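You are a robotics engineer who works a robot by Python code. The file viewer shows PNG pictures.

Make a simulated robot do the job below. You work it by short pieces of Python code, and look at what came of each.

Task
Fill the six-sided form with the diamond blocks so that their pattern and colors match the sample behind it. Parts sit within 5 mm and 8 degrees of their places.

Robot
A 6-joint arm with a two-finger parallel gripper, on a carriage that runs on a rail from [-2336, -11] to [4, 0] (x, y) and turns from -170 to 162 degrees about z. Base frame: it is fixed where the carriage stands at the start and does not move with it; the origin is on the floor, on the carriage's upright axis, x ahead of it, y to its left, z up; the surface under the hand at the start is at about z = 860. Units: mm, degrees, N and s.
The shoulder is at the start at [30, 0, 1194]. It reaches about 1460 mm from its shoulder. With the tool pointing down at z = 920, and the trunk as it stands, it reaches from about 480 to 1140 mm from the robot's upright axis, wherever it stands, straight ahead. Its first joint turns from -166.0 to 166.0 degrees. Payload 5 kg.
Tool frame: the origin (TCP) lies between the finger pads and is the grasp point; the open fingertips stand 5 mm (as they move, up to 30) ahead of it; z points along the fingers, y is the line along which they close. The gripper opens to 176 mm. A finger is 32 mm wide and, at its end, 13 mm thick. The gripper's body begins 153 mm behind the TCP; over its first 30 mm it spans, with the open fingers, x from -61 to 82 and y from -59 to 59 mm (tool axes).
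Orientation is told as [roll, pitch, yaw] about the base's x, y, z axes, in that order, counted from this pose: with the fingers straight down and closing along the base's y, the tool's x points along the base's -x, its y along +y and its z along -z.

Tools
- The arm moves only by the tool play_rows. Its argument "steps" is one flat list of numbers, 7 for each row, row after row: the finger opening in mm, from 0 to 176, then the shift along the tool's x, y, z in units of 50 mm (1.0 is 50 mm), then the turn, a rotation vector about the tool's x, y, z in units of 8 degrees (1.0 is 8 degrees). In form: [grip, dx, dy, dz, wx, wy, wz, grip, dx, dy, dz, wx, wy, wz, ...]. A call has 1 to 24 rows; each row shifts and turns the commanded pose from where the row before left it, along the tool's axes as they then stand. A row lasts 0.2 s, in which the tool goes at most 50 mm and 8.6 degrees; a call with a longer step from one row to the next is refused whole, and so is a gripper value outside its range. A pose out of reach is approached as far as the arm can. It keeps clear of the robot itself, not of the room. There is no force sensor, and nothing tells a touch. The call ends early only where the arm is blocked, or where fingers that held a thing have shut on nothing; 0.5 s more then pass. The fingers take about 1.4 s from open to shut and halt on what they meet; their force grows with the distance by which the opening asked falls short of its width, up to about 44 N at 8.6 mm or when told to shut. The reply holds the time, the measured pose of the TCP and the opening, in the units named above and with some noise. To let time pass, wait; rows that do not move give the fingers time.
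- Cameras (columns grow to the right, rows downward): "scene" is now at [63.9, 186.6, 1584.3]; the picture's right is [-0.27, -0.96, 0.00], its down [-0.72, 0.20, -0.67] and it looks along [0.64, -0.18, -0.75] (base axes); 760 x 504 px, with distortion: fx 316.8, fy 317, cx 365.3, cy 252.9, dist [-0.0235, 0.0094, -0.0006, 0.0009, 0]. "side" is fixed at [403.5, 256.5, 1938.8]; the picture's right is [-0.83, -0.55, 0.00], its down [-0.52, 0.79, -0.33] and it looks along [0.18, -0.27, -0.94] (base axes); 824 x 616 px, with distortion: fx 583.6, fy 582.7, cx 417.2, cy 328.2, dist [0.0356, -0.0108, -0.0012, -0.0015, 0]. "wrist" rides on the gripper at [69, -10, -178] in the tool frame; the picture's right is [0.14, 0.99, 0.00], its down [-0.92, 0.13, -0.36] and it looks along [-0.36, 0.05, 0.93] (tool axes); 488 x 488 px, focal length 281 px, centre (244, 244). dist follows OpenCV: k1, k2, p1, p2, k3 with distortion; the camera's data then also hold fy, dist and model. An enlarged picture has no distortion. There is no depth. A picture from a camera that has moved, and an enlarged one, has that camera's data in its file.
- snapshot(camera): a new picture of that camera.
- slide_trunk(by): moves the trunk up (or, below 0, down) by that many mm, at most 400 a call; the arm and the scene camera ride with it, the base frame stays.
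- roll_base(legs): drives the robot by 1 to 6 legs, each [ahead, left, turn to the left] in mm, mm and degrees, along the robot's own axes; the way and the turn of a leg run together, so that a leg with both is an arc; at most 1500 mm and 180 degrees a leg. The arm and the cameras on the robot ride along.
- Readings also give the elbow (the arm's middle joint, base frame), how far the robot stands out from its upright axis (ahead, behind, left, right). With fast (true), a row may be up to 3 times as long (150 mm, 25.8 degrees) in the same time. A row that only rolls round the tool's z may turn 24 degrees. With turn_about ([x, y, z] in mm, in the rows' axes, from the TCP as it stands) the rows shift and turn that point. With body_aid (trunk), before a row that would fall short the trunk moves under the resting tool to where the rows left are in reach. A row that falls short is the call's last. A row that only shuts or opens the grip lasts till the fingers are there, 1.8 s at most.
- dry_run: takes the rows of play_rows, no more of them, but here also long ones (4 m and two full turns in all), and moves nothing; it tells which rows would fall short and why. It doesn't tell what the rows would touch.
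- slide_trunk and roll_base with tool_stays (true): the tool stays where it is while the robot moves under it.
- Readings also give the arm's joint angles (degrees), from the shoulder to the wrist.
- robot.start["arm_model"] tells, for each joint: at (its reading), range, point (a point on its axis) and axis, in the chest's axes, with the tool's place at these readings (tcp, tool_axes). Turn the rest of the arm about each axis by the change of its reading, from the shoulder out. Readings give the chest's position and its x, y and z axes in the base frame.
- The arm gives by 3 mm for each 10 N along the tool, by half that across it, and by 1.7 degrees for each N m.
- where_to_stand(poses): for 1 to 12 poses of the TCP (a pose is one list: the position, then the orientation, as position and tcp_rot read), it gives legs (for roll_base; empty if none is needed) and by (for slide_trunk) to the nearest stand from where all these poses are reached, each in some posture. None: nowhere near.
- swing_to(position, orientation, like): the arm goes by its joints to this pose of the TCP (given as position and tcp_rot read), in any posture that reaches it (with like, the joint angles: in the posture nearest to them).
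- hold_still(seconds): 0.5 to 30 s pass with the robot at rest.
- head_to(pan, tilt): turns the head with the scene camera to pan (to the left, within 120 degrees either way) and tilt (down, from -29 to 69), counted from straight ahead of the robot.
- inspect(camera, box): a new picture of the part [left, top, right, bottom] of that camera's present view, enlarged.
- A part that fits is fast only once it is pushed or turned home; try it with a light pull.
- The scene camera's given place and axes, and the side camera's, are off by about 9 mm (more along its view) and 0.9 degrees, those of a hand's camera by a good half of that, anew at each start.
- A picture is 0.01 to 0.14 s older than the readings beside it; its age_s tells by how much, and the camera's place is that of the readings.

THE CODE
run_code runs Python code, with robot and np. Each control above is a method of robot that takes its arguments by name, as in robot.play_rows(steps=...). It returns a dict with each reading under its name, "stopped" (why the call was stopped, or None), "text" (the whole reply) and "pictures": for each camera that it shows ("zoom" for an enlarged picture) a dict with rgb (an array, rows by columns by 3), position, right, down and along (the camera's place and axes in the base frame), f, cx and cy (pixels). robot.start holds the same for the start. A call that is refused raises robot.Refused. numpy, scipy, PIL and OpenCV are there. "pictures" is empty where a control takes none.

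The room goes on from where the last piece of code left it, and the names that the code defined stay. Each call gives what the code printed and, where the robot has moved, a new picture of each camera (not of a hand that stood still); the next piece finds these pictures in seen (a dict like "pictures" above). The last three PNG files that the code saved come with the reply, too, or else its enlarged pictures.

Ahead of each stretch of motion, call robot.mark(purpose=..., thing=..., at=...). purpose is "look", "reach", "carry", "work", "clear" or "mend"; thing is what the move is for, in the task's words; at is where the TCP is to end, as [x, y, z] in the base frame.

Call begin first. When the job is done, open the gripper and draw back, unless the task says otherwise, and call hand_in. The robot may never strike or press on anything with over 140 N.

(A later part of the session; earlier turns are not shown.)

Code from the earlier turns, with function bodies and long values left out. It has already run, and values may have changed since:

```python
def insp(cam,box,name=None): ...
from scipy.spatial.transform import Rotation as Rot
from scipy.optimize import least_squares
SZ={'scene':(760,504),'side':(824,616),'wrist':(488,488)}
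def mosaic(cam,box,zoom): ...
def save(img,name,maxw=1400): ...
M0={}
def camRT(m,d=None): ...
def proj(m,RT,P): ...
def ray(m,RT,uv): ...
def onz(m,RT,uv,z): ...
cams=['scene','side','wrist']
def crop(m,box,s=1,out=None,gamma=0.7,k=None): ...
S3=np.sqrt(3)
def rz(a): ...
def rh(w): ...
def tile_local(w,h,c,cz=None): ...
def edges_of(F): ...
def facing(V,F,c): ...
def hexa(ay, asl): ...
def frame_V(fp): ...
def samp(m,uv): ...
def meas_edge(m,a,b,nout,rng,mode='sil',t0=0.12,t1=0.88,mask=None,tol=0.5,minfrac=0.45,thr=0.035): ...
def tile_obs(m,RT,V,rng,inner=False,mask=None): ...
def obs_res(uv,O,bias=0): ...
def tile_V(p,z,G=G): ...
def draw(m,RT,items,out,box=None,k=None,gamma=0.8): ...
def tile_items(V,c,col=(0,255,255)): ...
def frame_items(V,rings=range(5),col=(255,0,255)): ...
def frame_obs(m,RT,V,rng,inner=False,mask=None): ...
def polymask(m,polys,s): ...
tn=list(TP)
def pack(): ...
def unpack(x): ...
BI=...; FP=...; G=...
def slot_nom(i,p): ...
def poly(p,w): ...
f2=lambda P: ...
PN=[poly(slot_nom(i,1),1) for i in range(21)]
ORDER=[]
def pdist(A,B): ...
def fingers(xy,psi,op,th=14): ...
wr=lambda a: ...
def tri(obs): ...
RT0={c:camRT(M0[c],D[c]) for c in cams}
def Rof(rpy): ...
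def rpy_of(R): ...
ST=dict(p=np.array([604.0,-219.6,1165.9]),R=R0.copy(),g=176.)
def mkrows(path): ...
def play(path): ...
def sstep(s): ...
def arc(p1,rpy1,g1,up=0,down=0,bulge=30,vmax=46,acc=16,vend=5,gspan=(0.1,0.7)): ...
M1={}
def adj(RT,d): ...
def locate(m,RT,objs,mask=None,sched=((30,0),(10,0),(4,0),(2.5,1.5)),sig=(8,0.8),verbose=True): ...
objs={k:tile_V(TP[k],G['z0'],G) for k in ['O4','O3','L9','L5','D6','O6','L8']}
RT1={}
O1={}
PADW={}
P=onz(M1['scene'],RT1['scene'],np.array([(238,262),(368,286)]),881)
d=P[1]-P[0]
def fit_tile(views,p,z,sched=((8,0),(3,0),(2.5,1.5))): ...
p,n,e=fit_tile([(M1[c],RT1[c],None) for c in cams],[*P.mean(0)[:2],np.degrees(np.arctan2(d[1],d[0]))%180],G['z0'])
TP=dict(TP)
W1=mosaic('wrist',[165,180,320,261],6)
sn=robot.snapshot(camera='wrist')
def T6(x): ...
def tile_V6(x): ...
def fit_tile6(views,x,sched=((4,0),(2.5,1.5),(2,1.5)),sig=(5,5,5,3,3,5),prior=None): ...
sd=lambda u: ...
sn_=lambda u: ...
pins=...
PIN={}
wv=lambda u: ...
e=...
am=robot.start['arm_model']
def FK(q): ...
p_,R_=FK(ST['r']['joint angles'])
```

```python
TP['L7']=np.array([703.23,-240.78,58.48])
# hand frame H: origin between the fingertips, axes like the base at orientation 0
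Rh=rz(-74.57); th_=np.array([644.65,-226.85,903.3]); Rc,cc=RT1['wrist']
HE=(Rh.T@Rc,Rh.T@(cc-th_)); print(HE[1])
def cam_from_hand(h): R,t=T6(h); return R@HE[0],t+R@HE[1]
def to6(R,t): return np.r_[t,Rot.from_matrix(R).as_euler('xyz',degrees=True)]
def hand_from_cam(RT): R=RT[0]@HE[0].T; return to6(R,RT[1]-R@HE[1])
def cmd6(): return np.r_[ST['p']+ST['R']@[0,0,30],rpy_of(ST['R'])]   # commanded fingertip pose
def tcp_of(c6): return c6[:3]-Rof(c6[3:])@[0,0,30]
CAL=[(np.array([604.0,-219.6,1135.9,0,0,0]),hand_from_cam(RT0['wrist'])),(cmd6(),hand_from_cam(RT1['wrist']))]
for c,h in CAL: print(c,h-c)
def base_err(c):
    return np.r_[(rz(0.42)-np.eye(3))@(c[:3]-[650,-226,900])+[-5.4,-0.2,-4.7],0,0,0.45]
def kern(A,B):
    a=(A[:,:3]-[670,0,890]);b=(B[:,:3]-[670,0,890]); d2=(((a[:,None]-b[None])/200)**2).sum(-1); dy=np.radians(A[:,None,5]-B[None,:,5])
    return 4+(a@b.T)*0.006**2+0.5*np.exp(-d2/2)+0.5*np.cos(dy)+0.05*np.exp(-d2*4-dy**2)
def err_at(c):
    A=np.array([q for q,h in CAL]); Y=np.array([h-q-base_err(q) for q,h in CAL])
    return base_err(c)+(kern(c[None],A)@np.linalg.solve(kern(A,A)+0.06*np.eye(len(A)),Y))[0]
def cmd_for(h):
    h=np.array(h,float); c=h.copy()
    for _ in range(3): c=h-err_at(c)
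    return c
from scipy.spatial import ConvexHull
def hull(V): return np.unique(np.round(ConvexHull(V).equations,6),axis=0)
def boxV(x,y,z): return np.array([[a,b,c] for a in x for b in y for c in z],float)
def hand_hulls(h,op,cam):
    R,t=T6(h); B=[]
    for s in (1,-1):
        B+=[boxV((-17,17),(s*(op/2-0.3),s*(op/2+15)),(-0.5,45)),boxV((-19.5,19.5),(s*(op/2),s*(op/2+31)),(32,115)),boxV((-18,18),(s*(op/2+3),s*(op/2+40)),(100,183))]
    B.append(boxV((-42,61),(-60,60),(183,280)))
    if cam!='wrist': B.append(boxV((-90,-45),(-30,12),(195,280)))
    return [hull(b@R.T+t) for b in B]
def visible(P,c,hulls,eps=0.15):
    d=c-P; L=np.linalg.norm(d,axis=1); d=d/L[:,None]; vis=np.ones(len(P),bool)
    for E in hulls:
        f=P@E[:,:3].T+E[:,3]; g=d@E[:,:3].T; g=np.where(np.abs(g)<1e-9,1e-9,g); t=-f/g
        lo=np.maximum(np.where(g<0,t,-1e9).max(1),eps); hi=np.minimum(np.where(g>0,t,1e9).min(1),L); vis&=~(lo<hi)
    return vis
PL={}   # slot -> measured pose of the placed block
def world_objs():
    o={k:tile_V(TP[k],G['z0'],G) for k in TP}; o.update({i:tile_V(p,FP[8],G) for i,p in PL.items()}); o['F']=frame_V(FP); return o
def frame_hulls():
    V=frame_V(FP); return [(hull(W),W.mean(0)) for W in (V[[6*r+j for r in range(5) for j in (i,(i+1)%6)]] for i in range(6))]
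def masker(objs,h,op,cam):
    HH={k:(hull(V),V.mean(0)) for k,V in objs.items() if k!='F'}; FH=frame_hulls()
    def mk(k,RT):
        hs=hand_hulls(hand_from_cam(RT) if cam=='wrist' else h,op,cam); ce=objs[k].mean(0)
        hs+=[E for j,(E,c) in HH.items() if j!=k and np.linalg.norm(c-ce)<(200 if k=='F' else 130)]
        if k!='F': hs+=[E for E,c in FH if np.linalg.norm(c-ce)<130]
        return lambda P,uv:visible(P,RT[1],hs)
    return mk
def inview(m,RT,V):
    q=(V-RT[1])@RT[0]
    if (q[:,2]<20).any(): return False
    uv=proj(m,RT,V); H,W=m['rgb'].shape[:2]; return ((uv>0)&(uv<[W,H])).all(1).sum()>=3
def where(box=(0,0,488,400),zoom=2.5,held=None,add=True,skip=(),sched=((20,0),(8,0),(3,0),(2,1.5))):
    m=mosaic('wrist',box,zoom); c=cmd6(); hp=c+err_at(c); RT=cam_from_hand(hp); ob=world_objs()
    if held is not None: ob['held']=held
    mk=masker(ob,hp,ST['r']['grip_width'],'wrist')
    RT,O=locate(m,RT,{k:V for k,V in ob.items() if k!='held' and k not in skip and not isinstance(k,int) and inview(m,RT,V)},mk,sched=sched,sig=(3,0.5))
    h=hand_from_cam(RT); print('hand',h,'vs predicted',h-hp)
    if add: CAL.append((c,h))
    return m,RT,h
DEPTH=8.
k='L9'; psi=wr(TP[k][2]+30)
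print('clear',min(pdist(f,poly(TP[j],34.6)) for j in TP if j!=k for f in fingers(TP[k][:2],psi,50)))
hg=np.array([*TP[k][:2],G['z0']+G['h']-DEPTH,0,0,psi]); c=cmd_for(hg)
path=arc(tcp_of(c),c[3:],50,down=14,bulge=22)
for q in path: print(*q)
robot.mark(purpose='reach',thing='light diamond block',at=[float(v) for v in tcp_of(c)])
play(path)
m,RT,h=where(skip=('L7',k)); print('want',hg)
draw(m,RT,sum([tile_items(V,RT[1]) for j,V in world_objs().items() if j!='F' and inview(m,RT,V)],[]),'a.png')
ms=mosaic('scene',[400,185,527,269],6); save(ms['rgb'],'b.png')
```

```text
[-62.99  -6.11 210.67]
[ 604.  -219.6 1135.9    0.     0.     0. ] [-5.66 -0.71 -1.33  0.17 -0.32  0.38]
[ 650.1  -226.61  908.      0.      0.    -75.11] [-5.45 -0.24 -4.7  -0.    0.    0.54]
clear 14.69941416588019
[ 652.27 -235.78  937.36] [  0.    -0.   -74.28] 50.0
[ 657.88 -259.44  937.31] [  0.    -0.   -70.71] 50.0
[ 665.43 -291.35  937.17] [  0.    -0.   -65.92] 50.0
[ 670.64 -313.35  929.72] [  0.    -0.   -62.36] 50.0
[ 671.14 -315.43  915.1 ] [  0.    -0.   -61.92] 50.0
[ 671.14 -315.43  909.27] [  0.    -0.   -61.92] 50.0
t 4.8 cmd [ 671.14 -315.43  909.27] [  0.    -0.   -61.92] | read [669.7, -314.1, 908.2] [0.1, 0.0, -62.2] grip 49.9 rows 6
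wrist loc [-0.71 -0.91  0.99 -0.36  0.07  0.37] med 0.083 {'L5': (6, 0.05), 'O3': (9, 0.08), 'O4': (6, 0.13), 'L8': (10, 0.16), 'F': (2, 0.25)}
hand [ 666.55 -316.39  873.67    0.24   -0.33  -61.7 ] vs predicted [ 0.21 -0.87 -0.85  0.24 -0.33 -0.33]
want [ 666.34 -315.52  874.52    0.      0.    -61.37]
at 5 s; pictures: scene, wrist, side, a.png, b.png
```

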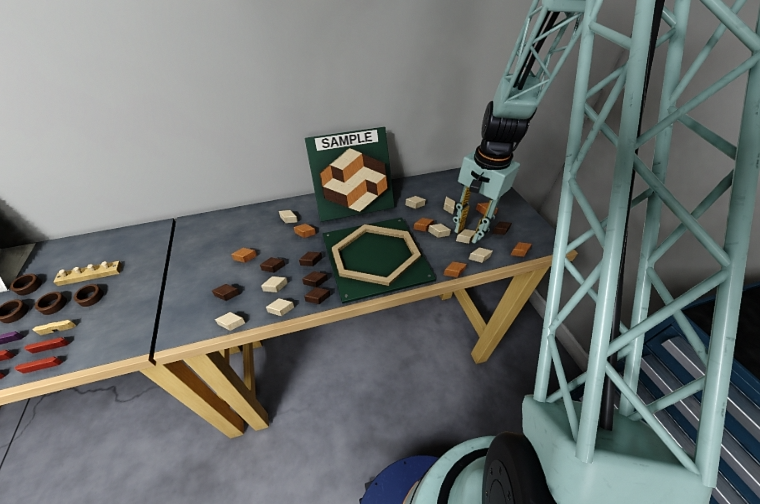

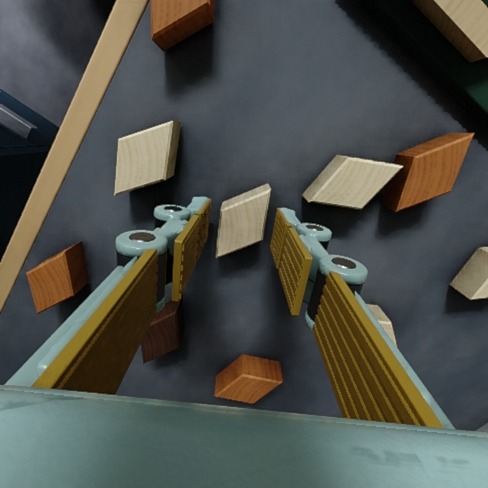

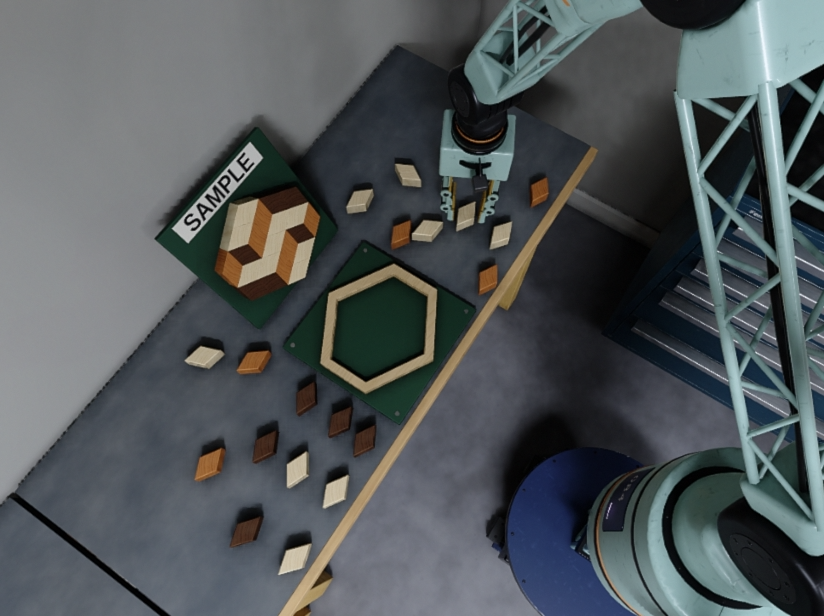

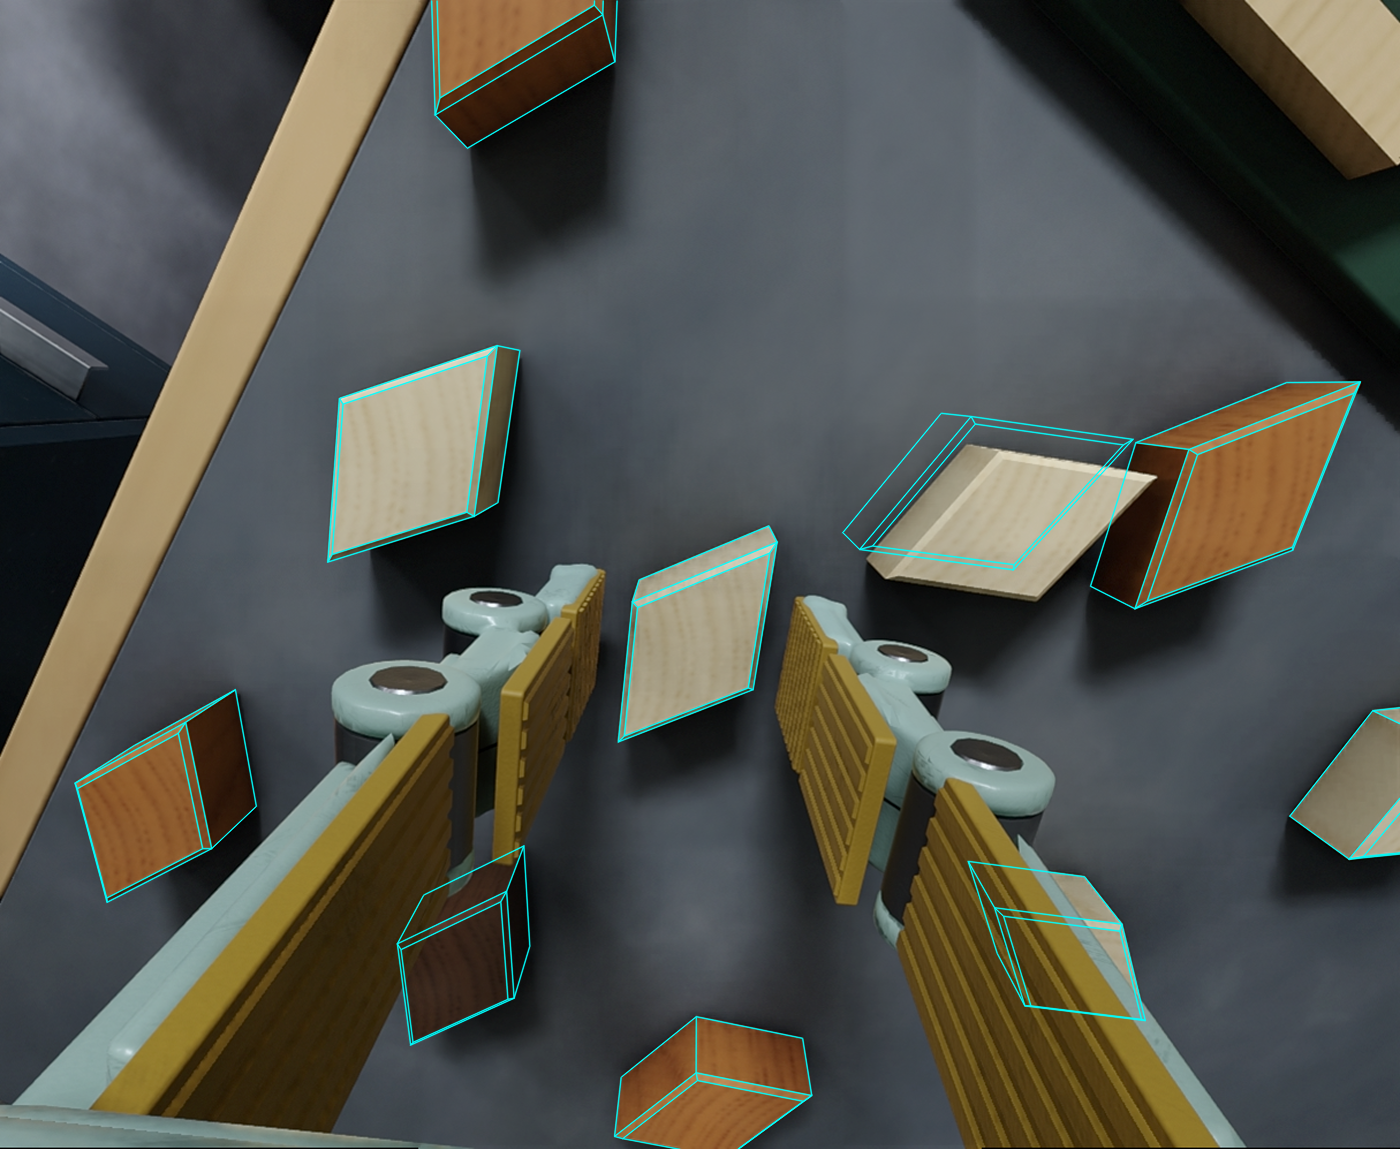

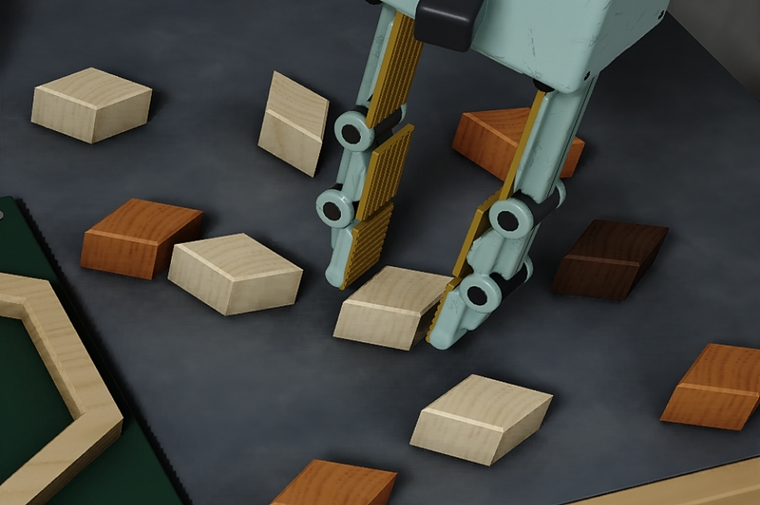

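```python
P=onz(m,RT,np.array([(886,578),(1157,477)])*m['rgb'].shape[1]/1400,881); d=P[1]-P[0]
x,n,e,sg=fit_tile6([(m,RT,None)],[*P.mean(0)[:2],G['z0'],0,0,np.degrees(np.arctan2(d[1],d[0]))%180]); print(x,n,e)
TP['L7']=fit_tile([(m,RT,None)],x[[0,1,5]],G['z0'],sched=((3,0),(2,1.5)))[0]; print(TP['L7'])
def grip(g): return play([(ST['p'],rpy_of(ST['R']),g)])
grip(30)
m,RT,h=where(skip=('L7',k),add=False)
mz=mosaic('wrist',[200,178,288,266],5.55)
ob=world_objs(); mk=masker(ob,h,ST['r']['grip_width'],'wrist')
x,n,e,sg=fit_tile6([(mz,RT,mk(k,RT))],[*TP[k][:2],G['z0'],0,0,TP[k][2]],sched=((12,0),(4,2),(2.5,2))); print(x,n,e,sg)
draw(mz,RT,tile_items(tile_V6(x),RT[1]),'a.png',k=2)
ms=mosaic('scene',[400,185,527,269],6); crop(ms,[280,150,560,380],out='b.png',k=3);
```

```text
[ 712.66 -243.59  860.02   -0.29   -0.3    57.41] [9] 0.032
[ 713.91 -243.03   57.46]
t 5.6 cmd [ 671.14 -315.43  909.27] [  0.    -0.   -61.92] | read [670.6, -313.0, 909.7] [0.1, -0.1, -62.2] grip 34.4 rows 1
wrist loc [ 0.54 -0.84 -0.4  -0.14 -0.03  0.05] med 0.065 {'L5': (6, 0.03), 'O3': (10, 0.07), 'O4': (6, 0.1), 'L8': (10, 0.16), 'O5': (4, 0.11), 'F': (2, 0.26)}
hand [ 666.64 -315.7   873.98    0.23   -0.44  -61.72] vs predicted [ 0.11  0.6   0.22  0.01 -0.14 -0.05]
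[ 666.62 -315.47  855.57   -0.26   -0.25   88.15] [7] 0.02 [0.06 0.07 0.15 0.12 0.17 0.07]
at 6 s; pictures: scene, wrist, side, a.png, b.png
```

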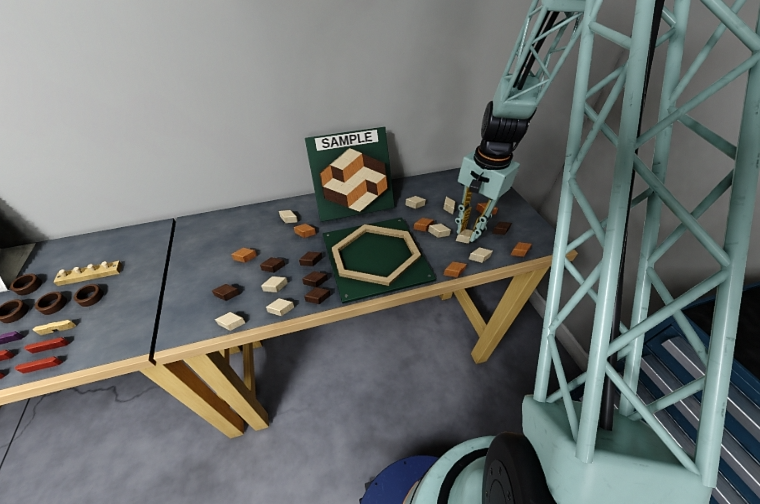

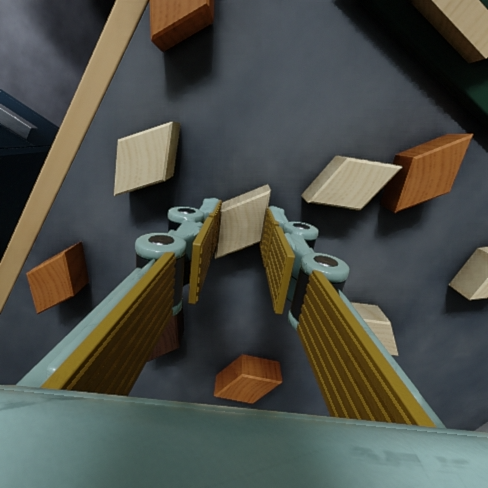

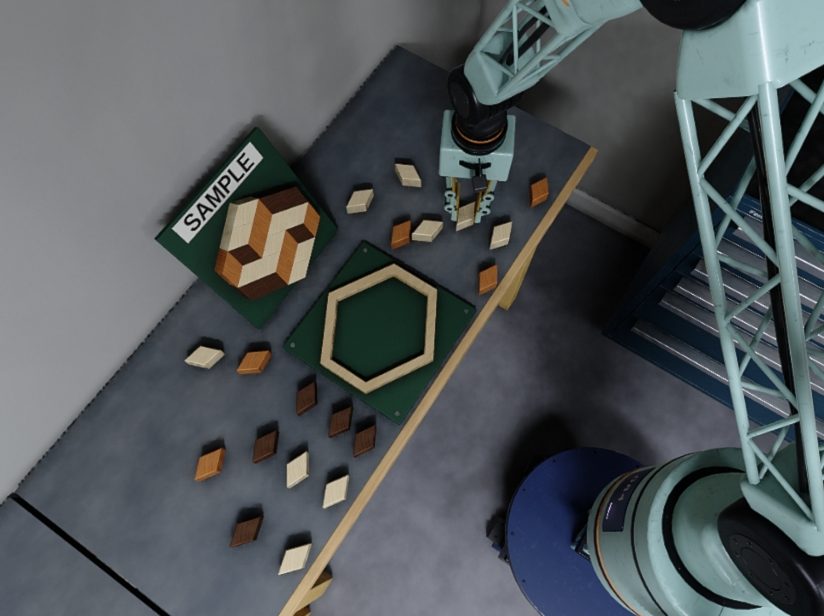

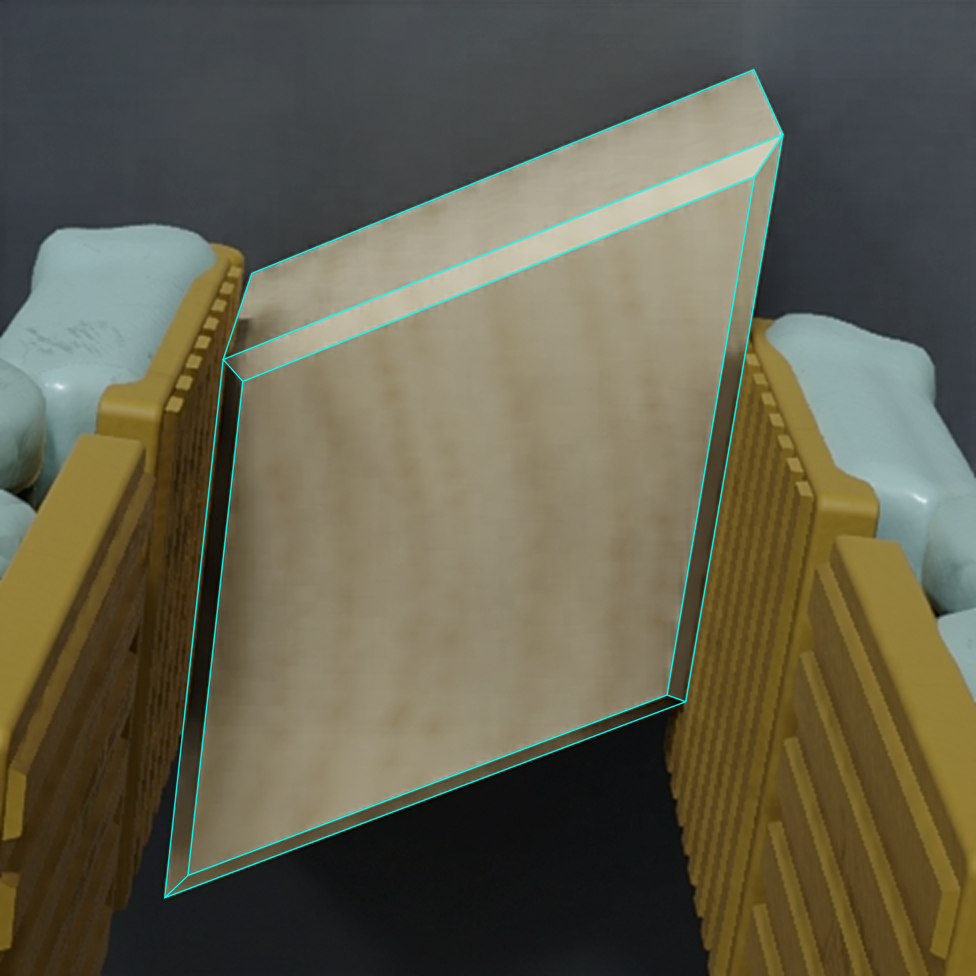

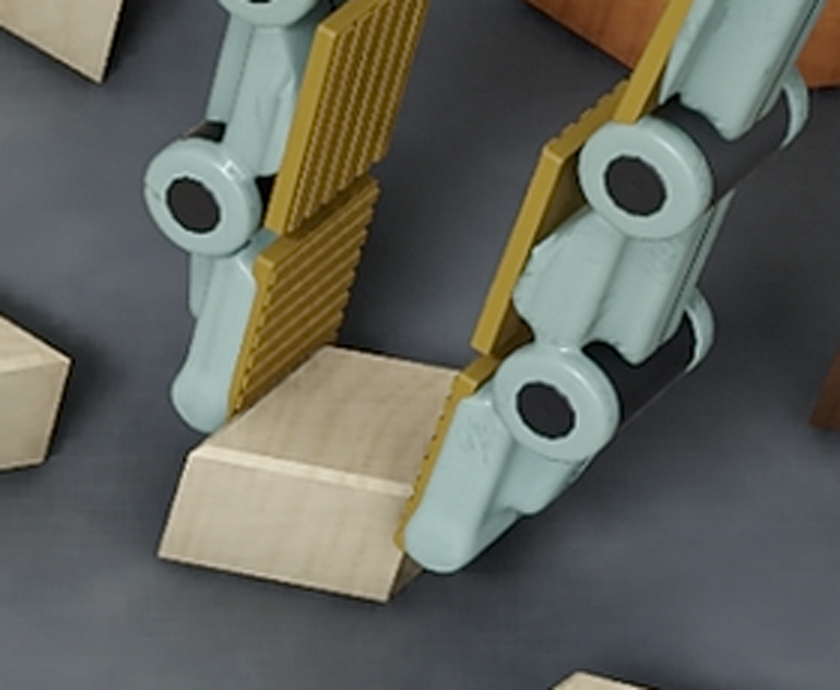

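```python
from scipy.optimize import minimize
def mul(a,b): Ra,ta=T6(a);Rb,tb=T6(b); return to6(Ra@Rb,Ra@tb+ta)
def inv(a): R,t=T6(a); return to6(R.T,-R.T@t)
print('L7 now',fit_tile6([(m,RT,None)],[*TP['L7'][:2],G['z0'],0,0,TP['L7'][2]],sched=((10,0),(3,1.5),(2,1.5))))
INH=mul(inv(h),x); print('in hand',INH)
PAIRS=[(i,j) for i in range(21) for j in range(i) if pdist(PN[i],PN[j])<1e-3]
WALLS=[i for i in range(21) if min(((PN[i]-a)@np.array([-(b-a)[1],(b-a)[0]])).min() for a,b in zip(hexa(3,2.5),np.roll(hexa(3,2.5),-1,0)))<1e-3]
def wallgaps(P):
    Hx=frame_V(FP)[:6,:2]; e=np.roll(Hx,-1,0)-Hx; n=np.c_[-e[:,1],e[:,0]]; n/=np.linalg.norm(n,axis=1)[:,None]
    return np.array([((P-a)@q).min() for a,q in zip(Hx,n)])
def nominal(i):
    p=slot_nom(i,35.12); return np.r_[rz(FP[2])[:2,:2]@p[:2]+FP[:2],p[2]+FP[2]]
def layout():
    free=[i for i in range(21) if i not in PL]; rank={i:n/20 for n,i in enumerate(ORDER)}
    N0={i:(PL[i] if i in PL else nominal(i)) for i in range(21)}; P0={i:poly(N0[i],G['w']) for i in range(21)}; ix={i:n for n,i in enumerate(free)}
    Hx=frame_V(FP)[:6,:2]; e=np.roll(Hx,-1,0)-Hx; wn=np.c_[-e[:,1],e[:,0]]; wn/=np.linalg.norm(wn,axis=1)[:,None]
    A=[];B=[];W=[]
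    def row(i,j,n):
        a=np.zeros(2*len(free))
        if j in ix: a[2*ix[j]:2*ix[j]+2]+=n
        if i in ix: a[2*ix[i]:2*ix[i]+2]-=n
        return a
    for i,j in PAIRS:
        if i in PL and j in PL: continue
        a=[];b=[]
        for u,v in ((i,j),(j,i)):
            e=np.roll(P0[u],-1,0)-P0[u]; n=np.c_[e[:,1],-e[:,0]]; n/=np.linalg.norm(n,axis=1)[:,None]
            for p_,q in zip(P0[u],n): a.append(row(u,v,q)); b.append(((P0[v]-p_)@q).min())
        A.append(a);B.append(b);W.append(1+0.5*max(rank[i],rank[j])**2)
    for i in WALLS:
        if i in PL: continue
        for g_,q in zip(wallgaps(P0[i]),wn):
            if g_<5: A.append([row(None,i,q)]*8);B.append([g_]*8);W.append(0.9+1.1*rank[i])
    A,B,W=map(np.array,(A,B,W)); ar=np.arange(len(A))
    def f(x):
        g_=A@x+B; j=g_.argmax(1); c=np.exp(np.clip(-g_[ar,j]/W/0.15,-50,50)); return np.log(c.sum()),-(c/W/0.15)@A[ar,j]/c.sum()
    s=minimize(f,np.zeros(2*len(free)),jac=True,method='BFGS')
    return {i:N0[i]+np.r_[s.x[2*ix[i]:2*ix[i]+2],0] for i in free}
def gaps(i,p,others=None):
    P=poly(p,G['w']) if len(p)==3 else p; others=PL if others is None else others
    o={j:round(float(pdist(P,poly(q,G['w']))),2) for j,q in others.items() if j!=i}; o.update({f'w{n}':round(float(g),2) for n,g in enumerate(wallgaps(P))})
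    return {a:b for a,b in o.items() if b<5}
LAY=layout()
for i in ORDER: print(i,LAY[i]-nominal(i),gaps(i,LAY[i],LAY))
def hand_for(i,z,psi):
    p=LAY[i]; c=[mul([p[0],p[1],z,0,0,p[2]+a],inv(INH)) for a in (0,180)]
    return min(c,key=lambda h:abs(h[5]-psi))
def still(path,n=1): return path+[path[-1]]*n
def look_held(add=True,box=(0,0,488,400)):
    global INH
    c=cmd6(); hp=c+err_at(c)
    m,RT,h=where(box=box,held=tile_V6(mul(hp,INH)),add=add,skip=('L7',))
    mz=mosaic('wrist',[200,178,288,266],5.5); x0=mul(h,INH); ob=world_objs(); ob['held']=tile_V6(x0)
    x,n,e,sg=fit_tile6([(mz,RT,masker(ob,h,ST['r']['grip_width'],'wrist')('held',RT))],x0,sched=((4,4),(2,2)),sig=(1,1,.5,.7,.7,1))
    new=mul(inv(h),x); print('held',x,n,e,'in-hand change',new-INH); INH=new
    return m,RT,h,x,mz
slot=0; del TP[k]; PSI=-60
c=cmd_for(hand_for(slot,FP[9]+4,PSI)); path=still(arc(tcp_of(c),c[3:],30,up=32,down=8,bulge=25),1)
for q in path: print(*q)
robot.mark(purpose='carry',thing='light diamond block',at=[float(v) for v in tcp_of(cmd_for(hand_for(slot,FP[8],PSI)))])
play(path)
m,RT,h,x,mz=look_held(); print('target',LAY[slot],gaps(slot,tile_V6(x)[:4,:2]))
draw(mz,RT,tile_items(tile_V6(x),RT[1])+frame_items(frame_V(FP)),'a.png',k=2);
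```

```text
L7 now (array([ 712.68, -243.55,  859.94,   -0.22,   -0.2 ,   57.43]), [8], 0.027, array([0.14, 0.09, 0.34, 0.18, 0.3 , 0.14]))
in hand [ -0.34   0.02 -18.4    0.16  -0.51 149.86]
0 [ 0.03 -0.02  0.  ] {1: 0.51, 10: 0.72, 11: 0.52, 16: 0.84, 'w0': 0.47, 'w5': 0.45}
17 [0.13 0.04 0.  ] {5: 0.81, 6: 0.44, 14: 0.78, 16: 0.54, 'w4': 0.5, 'w5': 0.4}
16 [0.07 0.01 0.  ] {0: 0.84, 5: 0.46, 6: 0.72, 11: 0.52, 17: 0.54, 'w5': 0.43}
11 [ 0.12 -0.05  0.  ] {0: 0.52, 1: 0.81, 4: 0.78, 5: 0.5, 10: 0.52, 16: 0.52, 'w5': 0.65}
1 [ 0.05 -0.12  0.  ] {0: 0.51, 9: 0.84, 10: 0.5, 11: 0.81, 15: 0.55, 'w0': 0.5}
5 [ 0.19 -0.01  0.  ] {4: 0.54, 6: 0.52, 10: 0.77, 11: 0.5, 13: 0.79, 16: 0.46, 17: 0.81, 20: 0.82}
6 [ 0.25 -0.01  0.  ] {4: 0.59, 5: 0.52, 13: 0.85, 14: 0.57, 16: 0.72, 17: 0.44, 20: 0.54, 'w4': 0.73}
10 [ 0.15 -0.11  0.  ] {0: 0.72, 1: 0.5, 2: 0.92, 3: 0.85, 4: 0.54, 5: 0.77, 11: 0.52, 15: 0.52}
14 [0.23 0.05 0.  ] {6: 0.57, 7: 0.79, 17: 0.78, 20: 0.47, 'w3': 0.71, 'w4': 0.5}
15 [ 0.06 -0.17  0.  ] {1: 0.55, 2: 0.58, 3: 0.81, 4: 0.8, 9: 0.53, 10: 0.52, 'w0': 0.81}
4 [ 0.18 -0.1   0.  ] {2: 0.66, 3: 0.59, 5: 0.54, 6: 0.59, 10: 0.54, 11: 0.78, 12: 0.87, 13: 0.56, 15: 0.8, 20: 0.82}
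20 [ 0.27 -0.06  0.  ] {4: 0.82, 5: 0.82, 6: 0.54, 7: 0.59, 13: 0.51, 14: 0.47, 'w3': 0.98}
9 [ 0.02 -0.22  0.  ] {1: 0.84, 2: 0.52, 15: 0.53, 18: 0.86, 'w0': 0.57, 'w1': 0.67}
13 [ 0.21 -0.12  0.  ] {3: 0.8, 4: 0.56, 5: 0.79, 6: 0.85, 7: 0.56, 8: 0.92, 12: 0.57, 20: 0.51}
2 [ 0.06 -0.16  0.  ] {3: 0.53, 4: 0.66, 9: 0.52, 10: 0.92, 15: 0.58, 18: 0.58, 19: 0.78, 'w1': 0.9}
3 [ 0.13 -0.18  0.  ] {2: 0.53, 4: 0.59, 10: 0.85, 12: 0.51, 13: 0.8, 15: 0.81, 18: 0.89, 19: 0.57}
7 [ 0.22 -0.11  0.  ] {8: 0.63, 12: 0.85, 13: 0.56, 14: 0.79, 20: 0.59, 'w3': 0.62}
12 [ 0.17 -0.13  0.  ] {3: 0.51, 4: 0.87, 7: 0.85, 8: 0.56, 13: 0.57, 19: 0.56, 'w2': 0.98}
19 [ 0.15 -0.15  0.  ] {2: 0.78, 3: 0.57, 8: 0.82, 12: 0.56, 18: 0.57, 'w2': 0.69}
18 [ 0.06 -0.16  0.  ] {2: 0.58, 3: 0.89, 9: 0.86, 19: 0.57, 'w1': 0.62, 'w2': 0.62}
8 [ 0.17 -0.1   0.  ] {7: 0.63, 12: 0.56, 13: 0.92, 19: 0.82, 'w2': 0.68, 'w3': 0.58}
[ 671.14 -315.43  918.67] [  0.    -0.   -61.92] 30.0
[ 671.18 -315.27  942.24] [  0.    -0.   -61.92] 30.0
[ 681.32 -281.82  954.07] [  0.    -0.07 -61.76] 30.0
[ 693.82 -240.52  958.71] [  0.01  -0.17 -61.5 ] 30.0
[ 706.38 -199.04  961.08] [  0.01  -0.28 -61.25] 30.0
[ 718.96 -157.5   962.01] [  0.01  -0.38 -60.99] 30.0
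[ 731.54 -115.96  961.61] [  0.02  -0.48 -60.73] 30.0
[743.37 -76.91 959.76] [  0.02  -0.58 -60.49] 30.0
[752.65 -46.25 956.59] [  0.02  -0.66 -60.3 ] 30.0
[759.26 -24.45 951.83] [  0.02  -0.7  -60.18] 30.0
[761.88 -15.79 942.58] [  0.02  -0.71 -60.17] 30.0
[761.88 -15.79 937.09] [  0.02  -0.71 -60.17] 30.0
[761.88 -15.79 937.09] [  0.02  -0.71 -60.17] 30.0
t 8.5 cmd [761.88 -15.79 937.09] [  0.02  -0.71 -60.17] | read [758.9, -14.8, 937.2] [0.0, -0.6, -60.2] grip 34.4 rows 13
wrist loc [ 0.83 -2.05 -0.18 -0.58  0.07  0.4 ] med 0.084 {'O1': (7, 0.03), 'F': (33, 0.08)}
hand [756.02 -14.38 902.99   0.18  -1.07 -59.82] vs predicted [ 1.04  0.64  0.08  0.29 -0.55 -0.35]
held [756.08 -14.28 884.62  -0.54   0.22  90.08] [5] 0.019 in-hand change [-0.05  0.03  0.03 -0.02 -0.11  0.03]
target [754.87 -14.87  90.39] {'w0': -1.04, 'w5': -0.37}
at 9 s; pictures: scene, wrist, side, a.png
```

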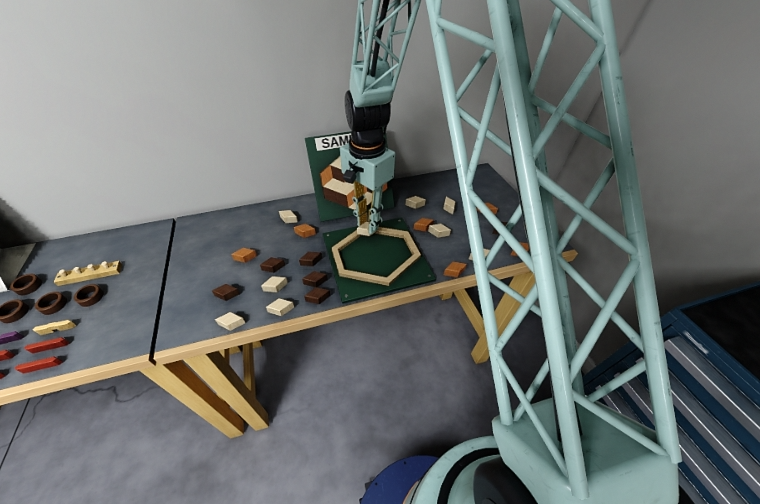

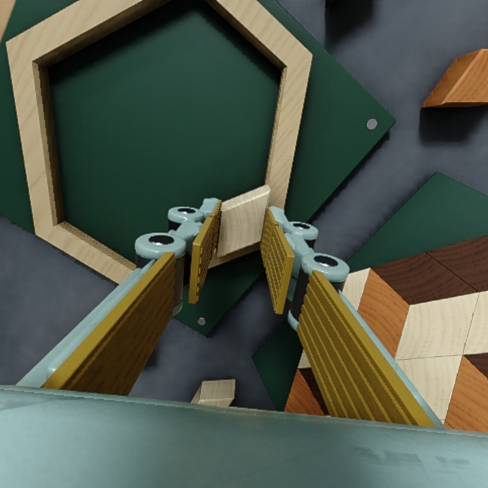

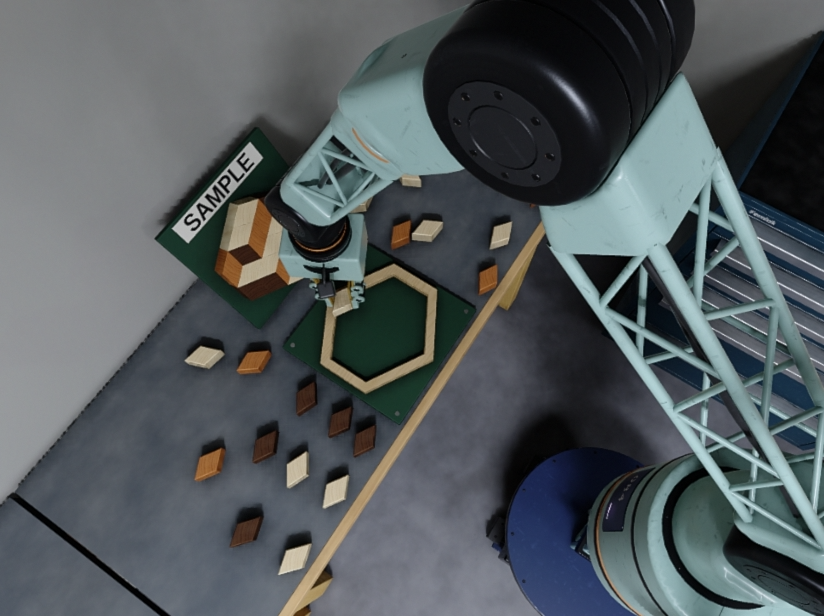

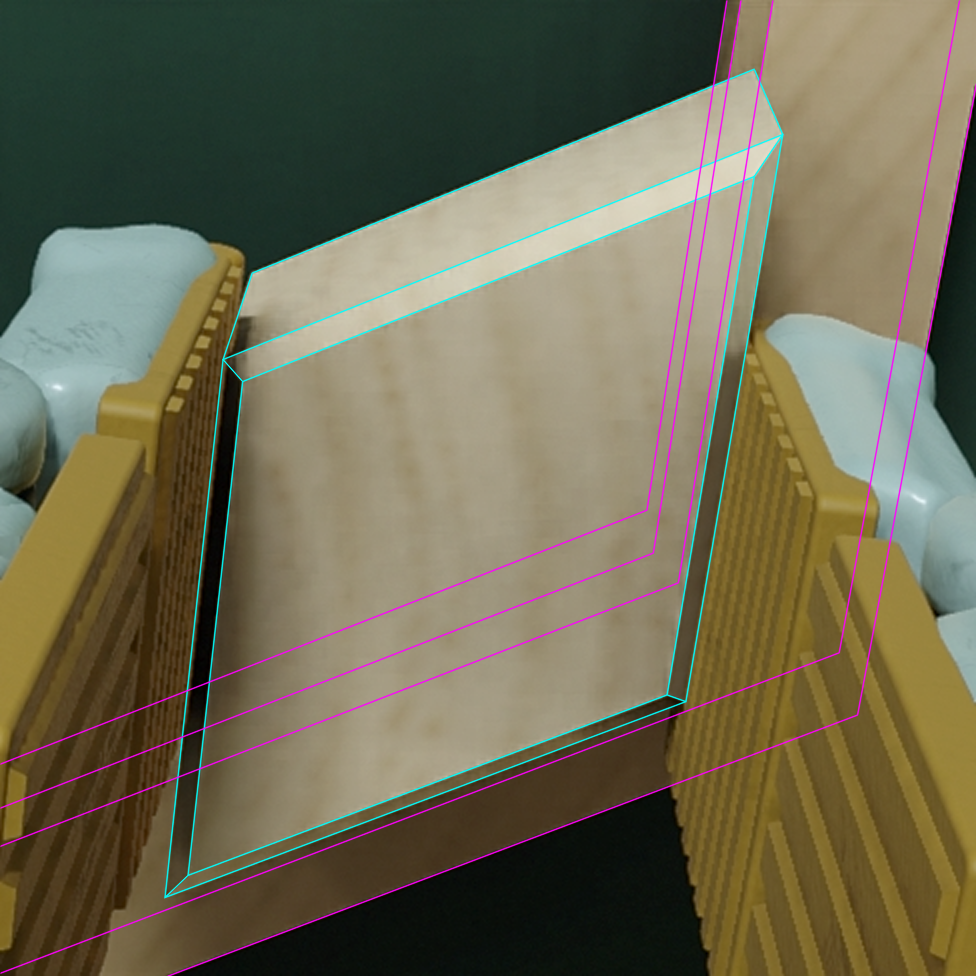

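```python
NAT={c:robot.start['pictures'][c] for c in ('scene','side')}
def ext_view(cam,centre,h=None,held=None,w=1,hh=1,skip=('L7',),verbose=False):
    u=proj(NAT[cam],RT0[cam],np.array(centre,float)); W,H=SZ[cam]; a,b=W/12*w-0.01,H/12*hh-0.01
    m=mosaic(cam,[u[0]-a,u[1]-b,u[0]+a,u[1]+b],6); ob=world_objs()
    if h is None: h=cmd6()+err_at(cmd6())
    if held is not None: ob['held']=held
    mk=masker(ob,h,ST['r']['grip_width'],cam)
    RT,O=locate(m,RT0[cam],{k:V for k,V in ob.items() if k!='held' and k not in skip and not isinstance(k,int) and inview(m,RT0[cam],V)},mk,sched=((5,0),(2,1.5)),sig=(1.5,0.1) if cam=='scene' else (0.2,0.01),verbose=verbose)
    return m,RT,mk
ev=[ext_view(c,[FP[0]+10,FP[1],880],h,tile_V6(x),verbose=True) for c in ('scene','side')]
print('ext only',fit_tile6([(a,b,mk('held',b)) for a,b,mk in ev],x,sched=((2,1.5),(2,1.5))))
print('wrist   ',x)
def lower(slot,h,z,fr=(0.08,0.35,0.7,0.93,1.0),tilt=0.7,ns=1):
    ht=hand_for(slot,z,h[5]); d=ht-h; 
    # partial tilt correction about the block's middle
    ht2=ht.copy(); ht2[3:5]=h[3:5]+tilt*d[3:5]; pm=mul(INH,[0,0,8,0,0,0]); ht2[:3]+=mul(ht,pm)[:3]-mul(ht2,pm)[:3]; d=ht2-h
    c0=cmd6(); path=[]
    for f in fr:
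        c=c0+d; c[2]=c0[2]+f*d[2]; path.append((tcp_of(c),c[3:],ST['g']))
    print('correction',d); return play(still(path,ns))
lower(slot,h,FP[8]+0.8)
m,RT,h,x,mz=look_held(); print('target',LAY[slot],gaps(slot,tile_V6(x)[:4,:2]))
```

```text
scene loc [-0.23 -0.32 -0.14 -0.02  0.02  0.  ] med 0.035 {'O1': (2, 0.06), 'D1': (6, 0.05), 'D2': (8, 0.04), 'D3': (2, 0.49), 'O3': (10, 0.08), 'F': (42, 0.03)}
side loc [-0.    0.04 -0.23  0.   -0.   -0.  ] med 0.043 {'F': (34, 0.04)}
ext only (array([755.95, -14.42, 884.67,  -0.46,   0.16,  90.1 ]), [4, 3], 0.013, array([0.37, 0.44, 0.26, 0.65, 1.02, 0.65]))
wrist    [756.08 -14.28 884.62  -0.54   0.22  90.08]
correction [ -1.07  -0.65 -17.56  -0.25   0.32   0.32]
t 9.8 cmd [761.01 -16.52 919.53] [ -0.23  -0.39 -59.85] | read [760.1, -14.2, 920.8] [-0.7, -0.2, -59.7] grip 34.4 rows 6
wrist loc [ 2.4   0.58 -1.01  0.17 -0.38 -0.29] med 0.084 {'O1': (6, 0.04), 'F': (32, 0.06)}
hand [755.34 -14.21 886.23  -0.57  -0.62 -59.36] vs predicted [ 0.4   0.86  0.98 -0.48  0.1   0.13]
held [755.11 -14.11 867.88   0.27   0.17  90.53] [5] 0.014 in-hand change [-0.01 -0.01  0.02 -0.06 -0.04  0.01]
target [754.87 -14.87  90.39] {'w0': -0.15, 'w5': 0.54}
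at 10 s; pictures: scene, wrist, side, 135_zoom.png, 136_zoom.png, 137_zoom.png
```

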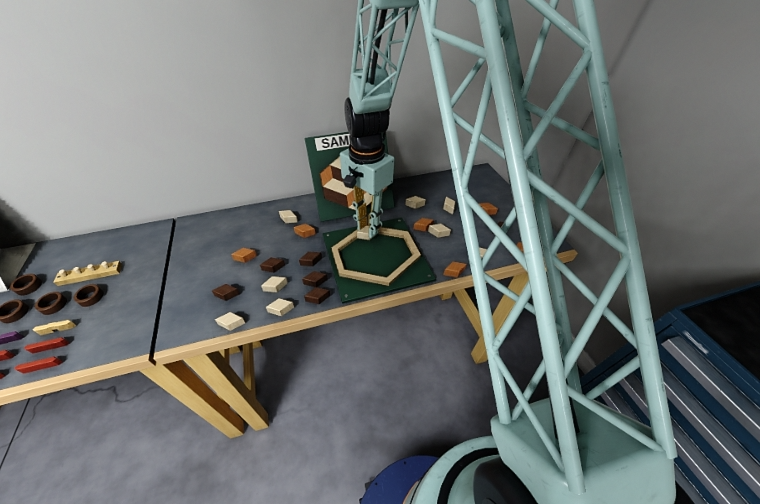

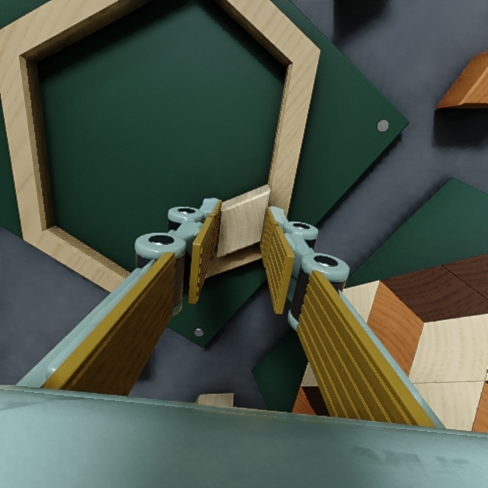

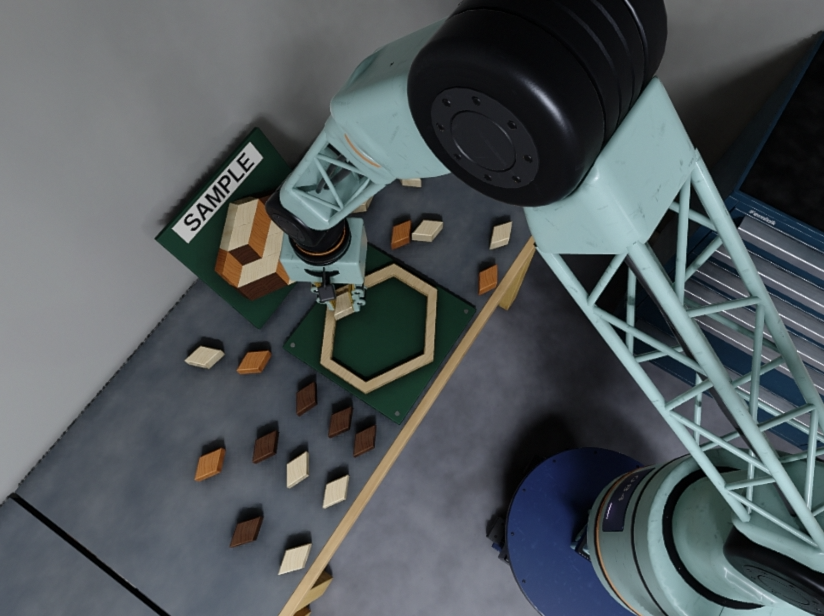

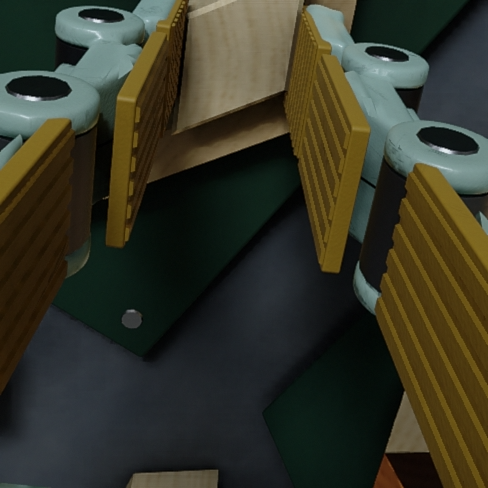

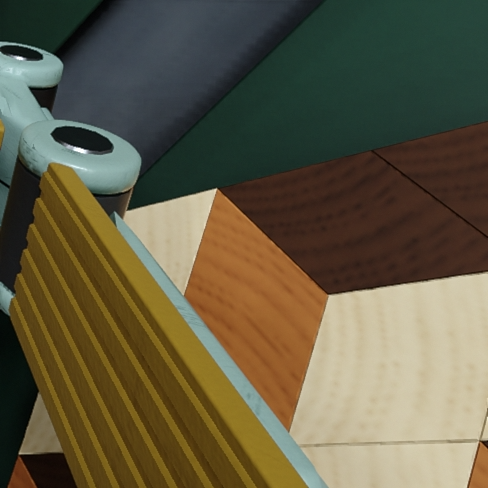

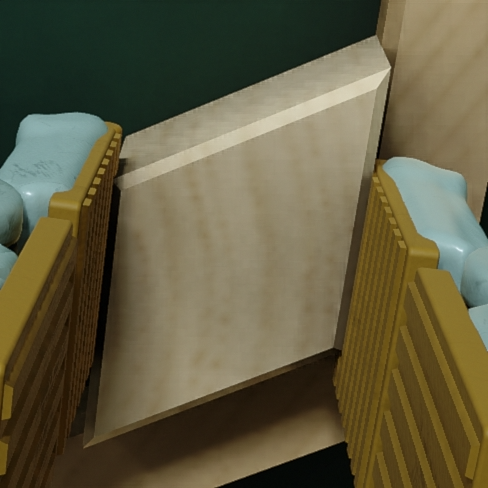

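```python
def nominal(i):
    pt=G['w']+0.25; p=slot_nom(i,pt); sh=(FP[4]-0.1-2*pt-G['w']/2)/(S3/2)
    return np.r_[rz(FP[2])[:2,:2]@(p[:2]+[sh,0])+FP[:2],p[2]+FP[2]]
LAY={i:nominal(i) for i in range(21)}
print({i:gaps(i,LAY[i],LAY) for i in (0,17,18,8)})
play([(ST['p']+[0.2,-0.4,-1.3],rpy_of(ST['R']),30)])
def release(name,rise,op=42):
    p=ST['p'].copy(); r=rpy_of(ST['R'])
    robot.mark(purpose='clear',thing=name,at=[float(v) for v in p+[0,0,rise]])
    return play([(p,r,op),(p+[0,0,rise*0.35],r,op),(p+[0,0,rise],r,op)])
release('light diamond block',22)
PL[slot]=x[[0,1,5]].copy()
m,RT,h=where(skip=('L7',))
ev=[ext_view(c,[FP[0]+10,FP[1],880],h) for c in ('scene','side')]
mk=masker(world_objs(),h,42,'wrist')
print('wrist',fit_tile6([(m,RT,mk(slot,RT))],[*PL[slot][:2],FP[8],0,0,PL[slot][2]]))
print('ext',fit_tile6([(a,b,k_(slot,b)) for a,b,k_ in ev],[*PL[slot][:2],FP[8],0,0,PL[slot][2]]))
PL[slot],n,e=fit_tile([(m,RT,mk(slot,RT))]+[(a,b,k_(slot,b)) for a,b,k_ in ev],PL[slot],FP[8],sched=((4,0),(2,1.5))); print(PL[slot],n,e,gaps(slot,PL[slot]))
e2=[ext_view(c,[700,-300,870],h) for c in ('scene','side')]
for kk in ('L7','O3','D6'): print(kk,TP[kk],fit_tile6([(a,b,k_(kk,b)) for a,b,k_ in e2],[*TP[kk][:2],G['z0'],0,0,TP[kk][2]],sched=((10,0),(3,1.5),(2,1.5))))
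draw(ev[0][0],ev[0][1],tile_items(tile_V(PL[slot],FP[8],G),ev[0][1][1]),'a.png',k=1.3);
```

```text
{0: {1: 0.25, 10: 0.38, 11: 0.25, 16: 0.38, 'w0': 0.1, 'w5': 0.1}, 17: {5: 0.37, 6: 0.25, 14: 0.38, 16: 0.25, 'w4': 1.27, 'w5': 0.1}, 18: {2: 0.25, 3: 0.38, 9: 0.38, 19: 0.25, 'w1': 1.27, 'w2': 2.18}, 8: {7: 0.25, 12: 0.25, 13: 0.38, 19: 0.38, 'w2': 2.18, 'w3': 2.18}}
t 10.3 cmd [761.21 -16.92 918.23] [ -0.23  -0.39 -59.85] | read [760.0, -14.4, 920.7] [-0.5, -0.2, -59.7] grip 34.4 rows 1
t 11.6 cmd [761.21 -16.92 940.23] [ -0.23  -0.39 -59.85] | read [759.8, -16.9, 941.4] [-0.1, -0.4, -59.7] grip 42.5 rows 3
wrist loc [-1.06 -0.14  0.29 -0.24  0.4   0.04] med 0.088 {'O1': (7, 0.04), 'F': (33, 0.09)}
hand [756.19 -15.47 906.53   0.11  -0.87 -59.33] vs predicted [ 0.9  -0.4  -0.06  0.41 -0.19  0.11]
wrist (array([755.05, -14.33, 867.69,   0.15,   0.08,  90.52]), [7], 0.028, array([0.11, 0.28, 0.48, 0.32, 0.54, 0.18]))
ext (array([755.12, -14.28, 867.72,   0.02,  -0.09,  90.55]), [5, 5], 0.038, array([0.2 , 0.21, 0.22, 0.31, 0.54, 0.3 ]))
[755.46 -14.77  90.22] [7, 5, 5] 0.268 {'w0': -0.18, 'w5': -0.04}
L7 [ 713.91 -243.03   57.46] (array([ 713.92, -242.96,  855.64,   -0.  ,    0.  ,   57.42]), [10, 13], 0.036, array([0.07, 0.09, 0.11, 0.15, 0.16, 0.11]))
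O3 [ 753.9  -205.59   88.28] (array([ 753.91, -205.56,  855.62,   -0.08,   -0.03,   88.28]), [10, 10], 0.029, array([0.08, 0.1 , 0.12, 0.17, 0.17, 0.1 ]))
D6 [ 668.35 -444.4    94.36] (array([ 667.94, -443.91,  856.03,   -0.57,    0.69,   94.55]), [3, 0], 0.028, array([2.81, 2.81, 3.02, 1.94, 1.99, 2.16]))
at 12 s; pictures: scene, wrist, side, a.png
```

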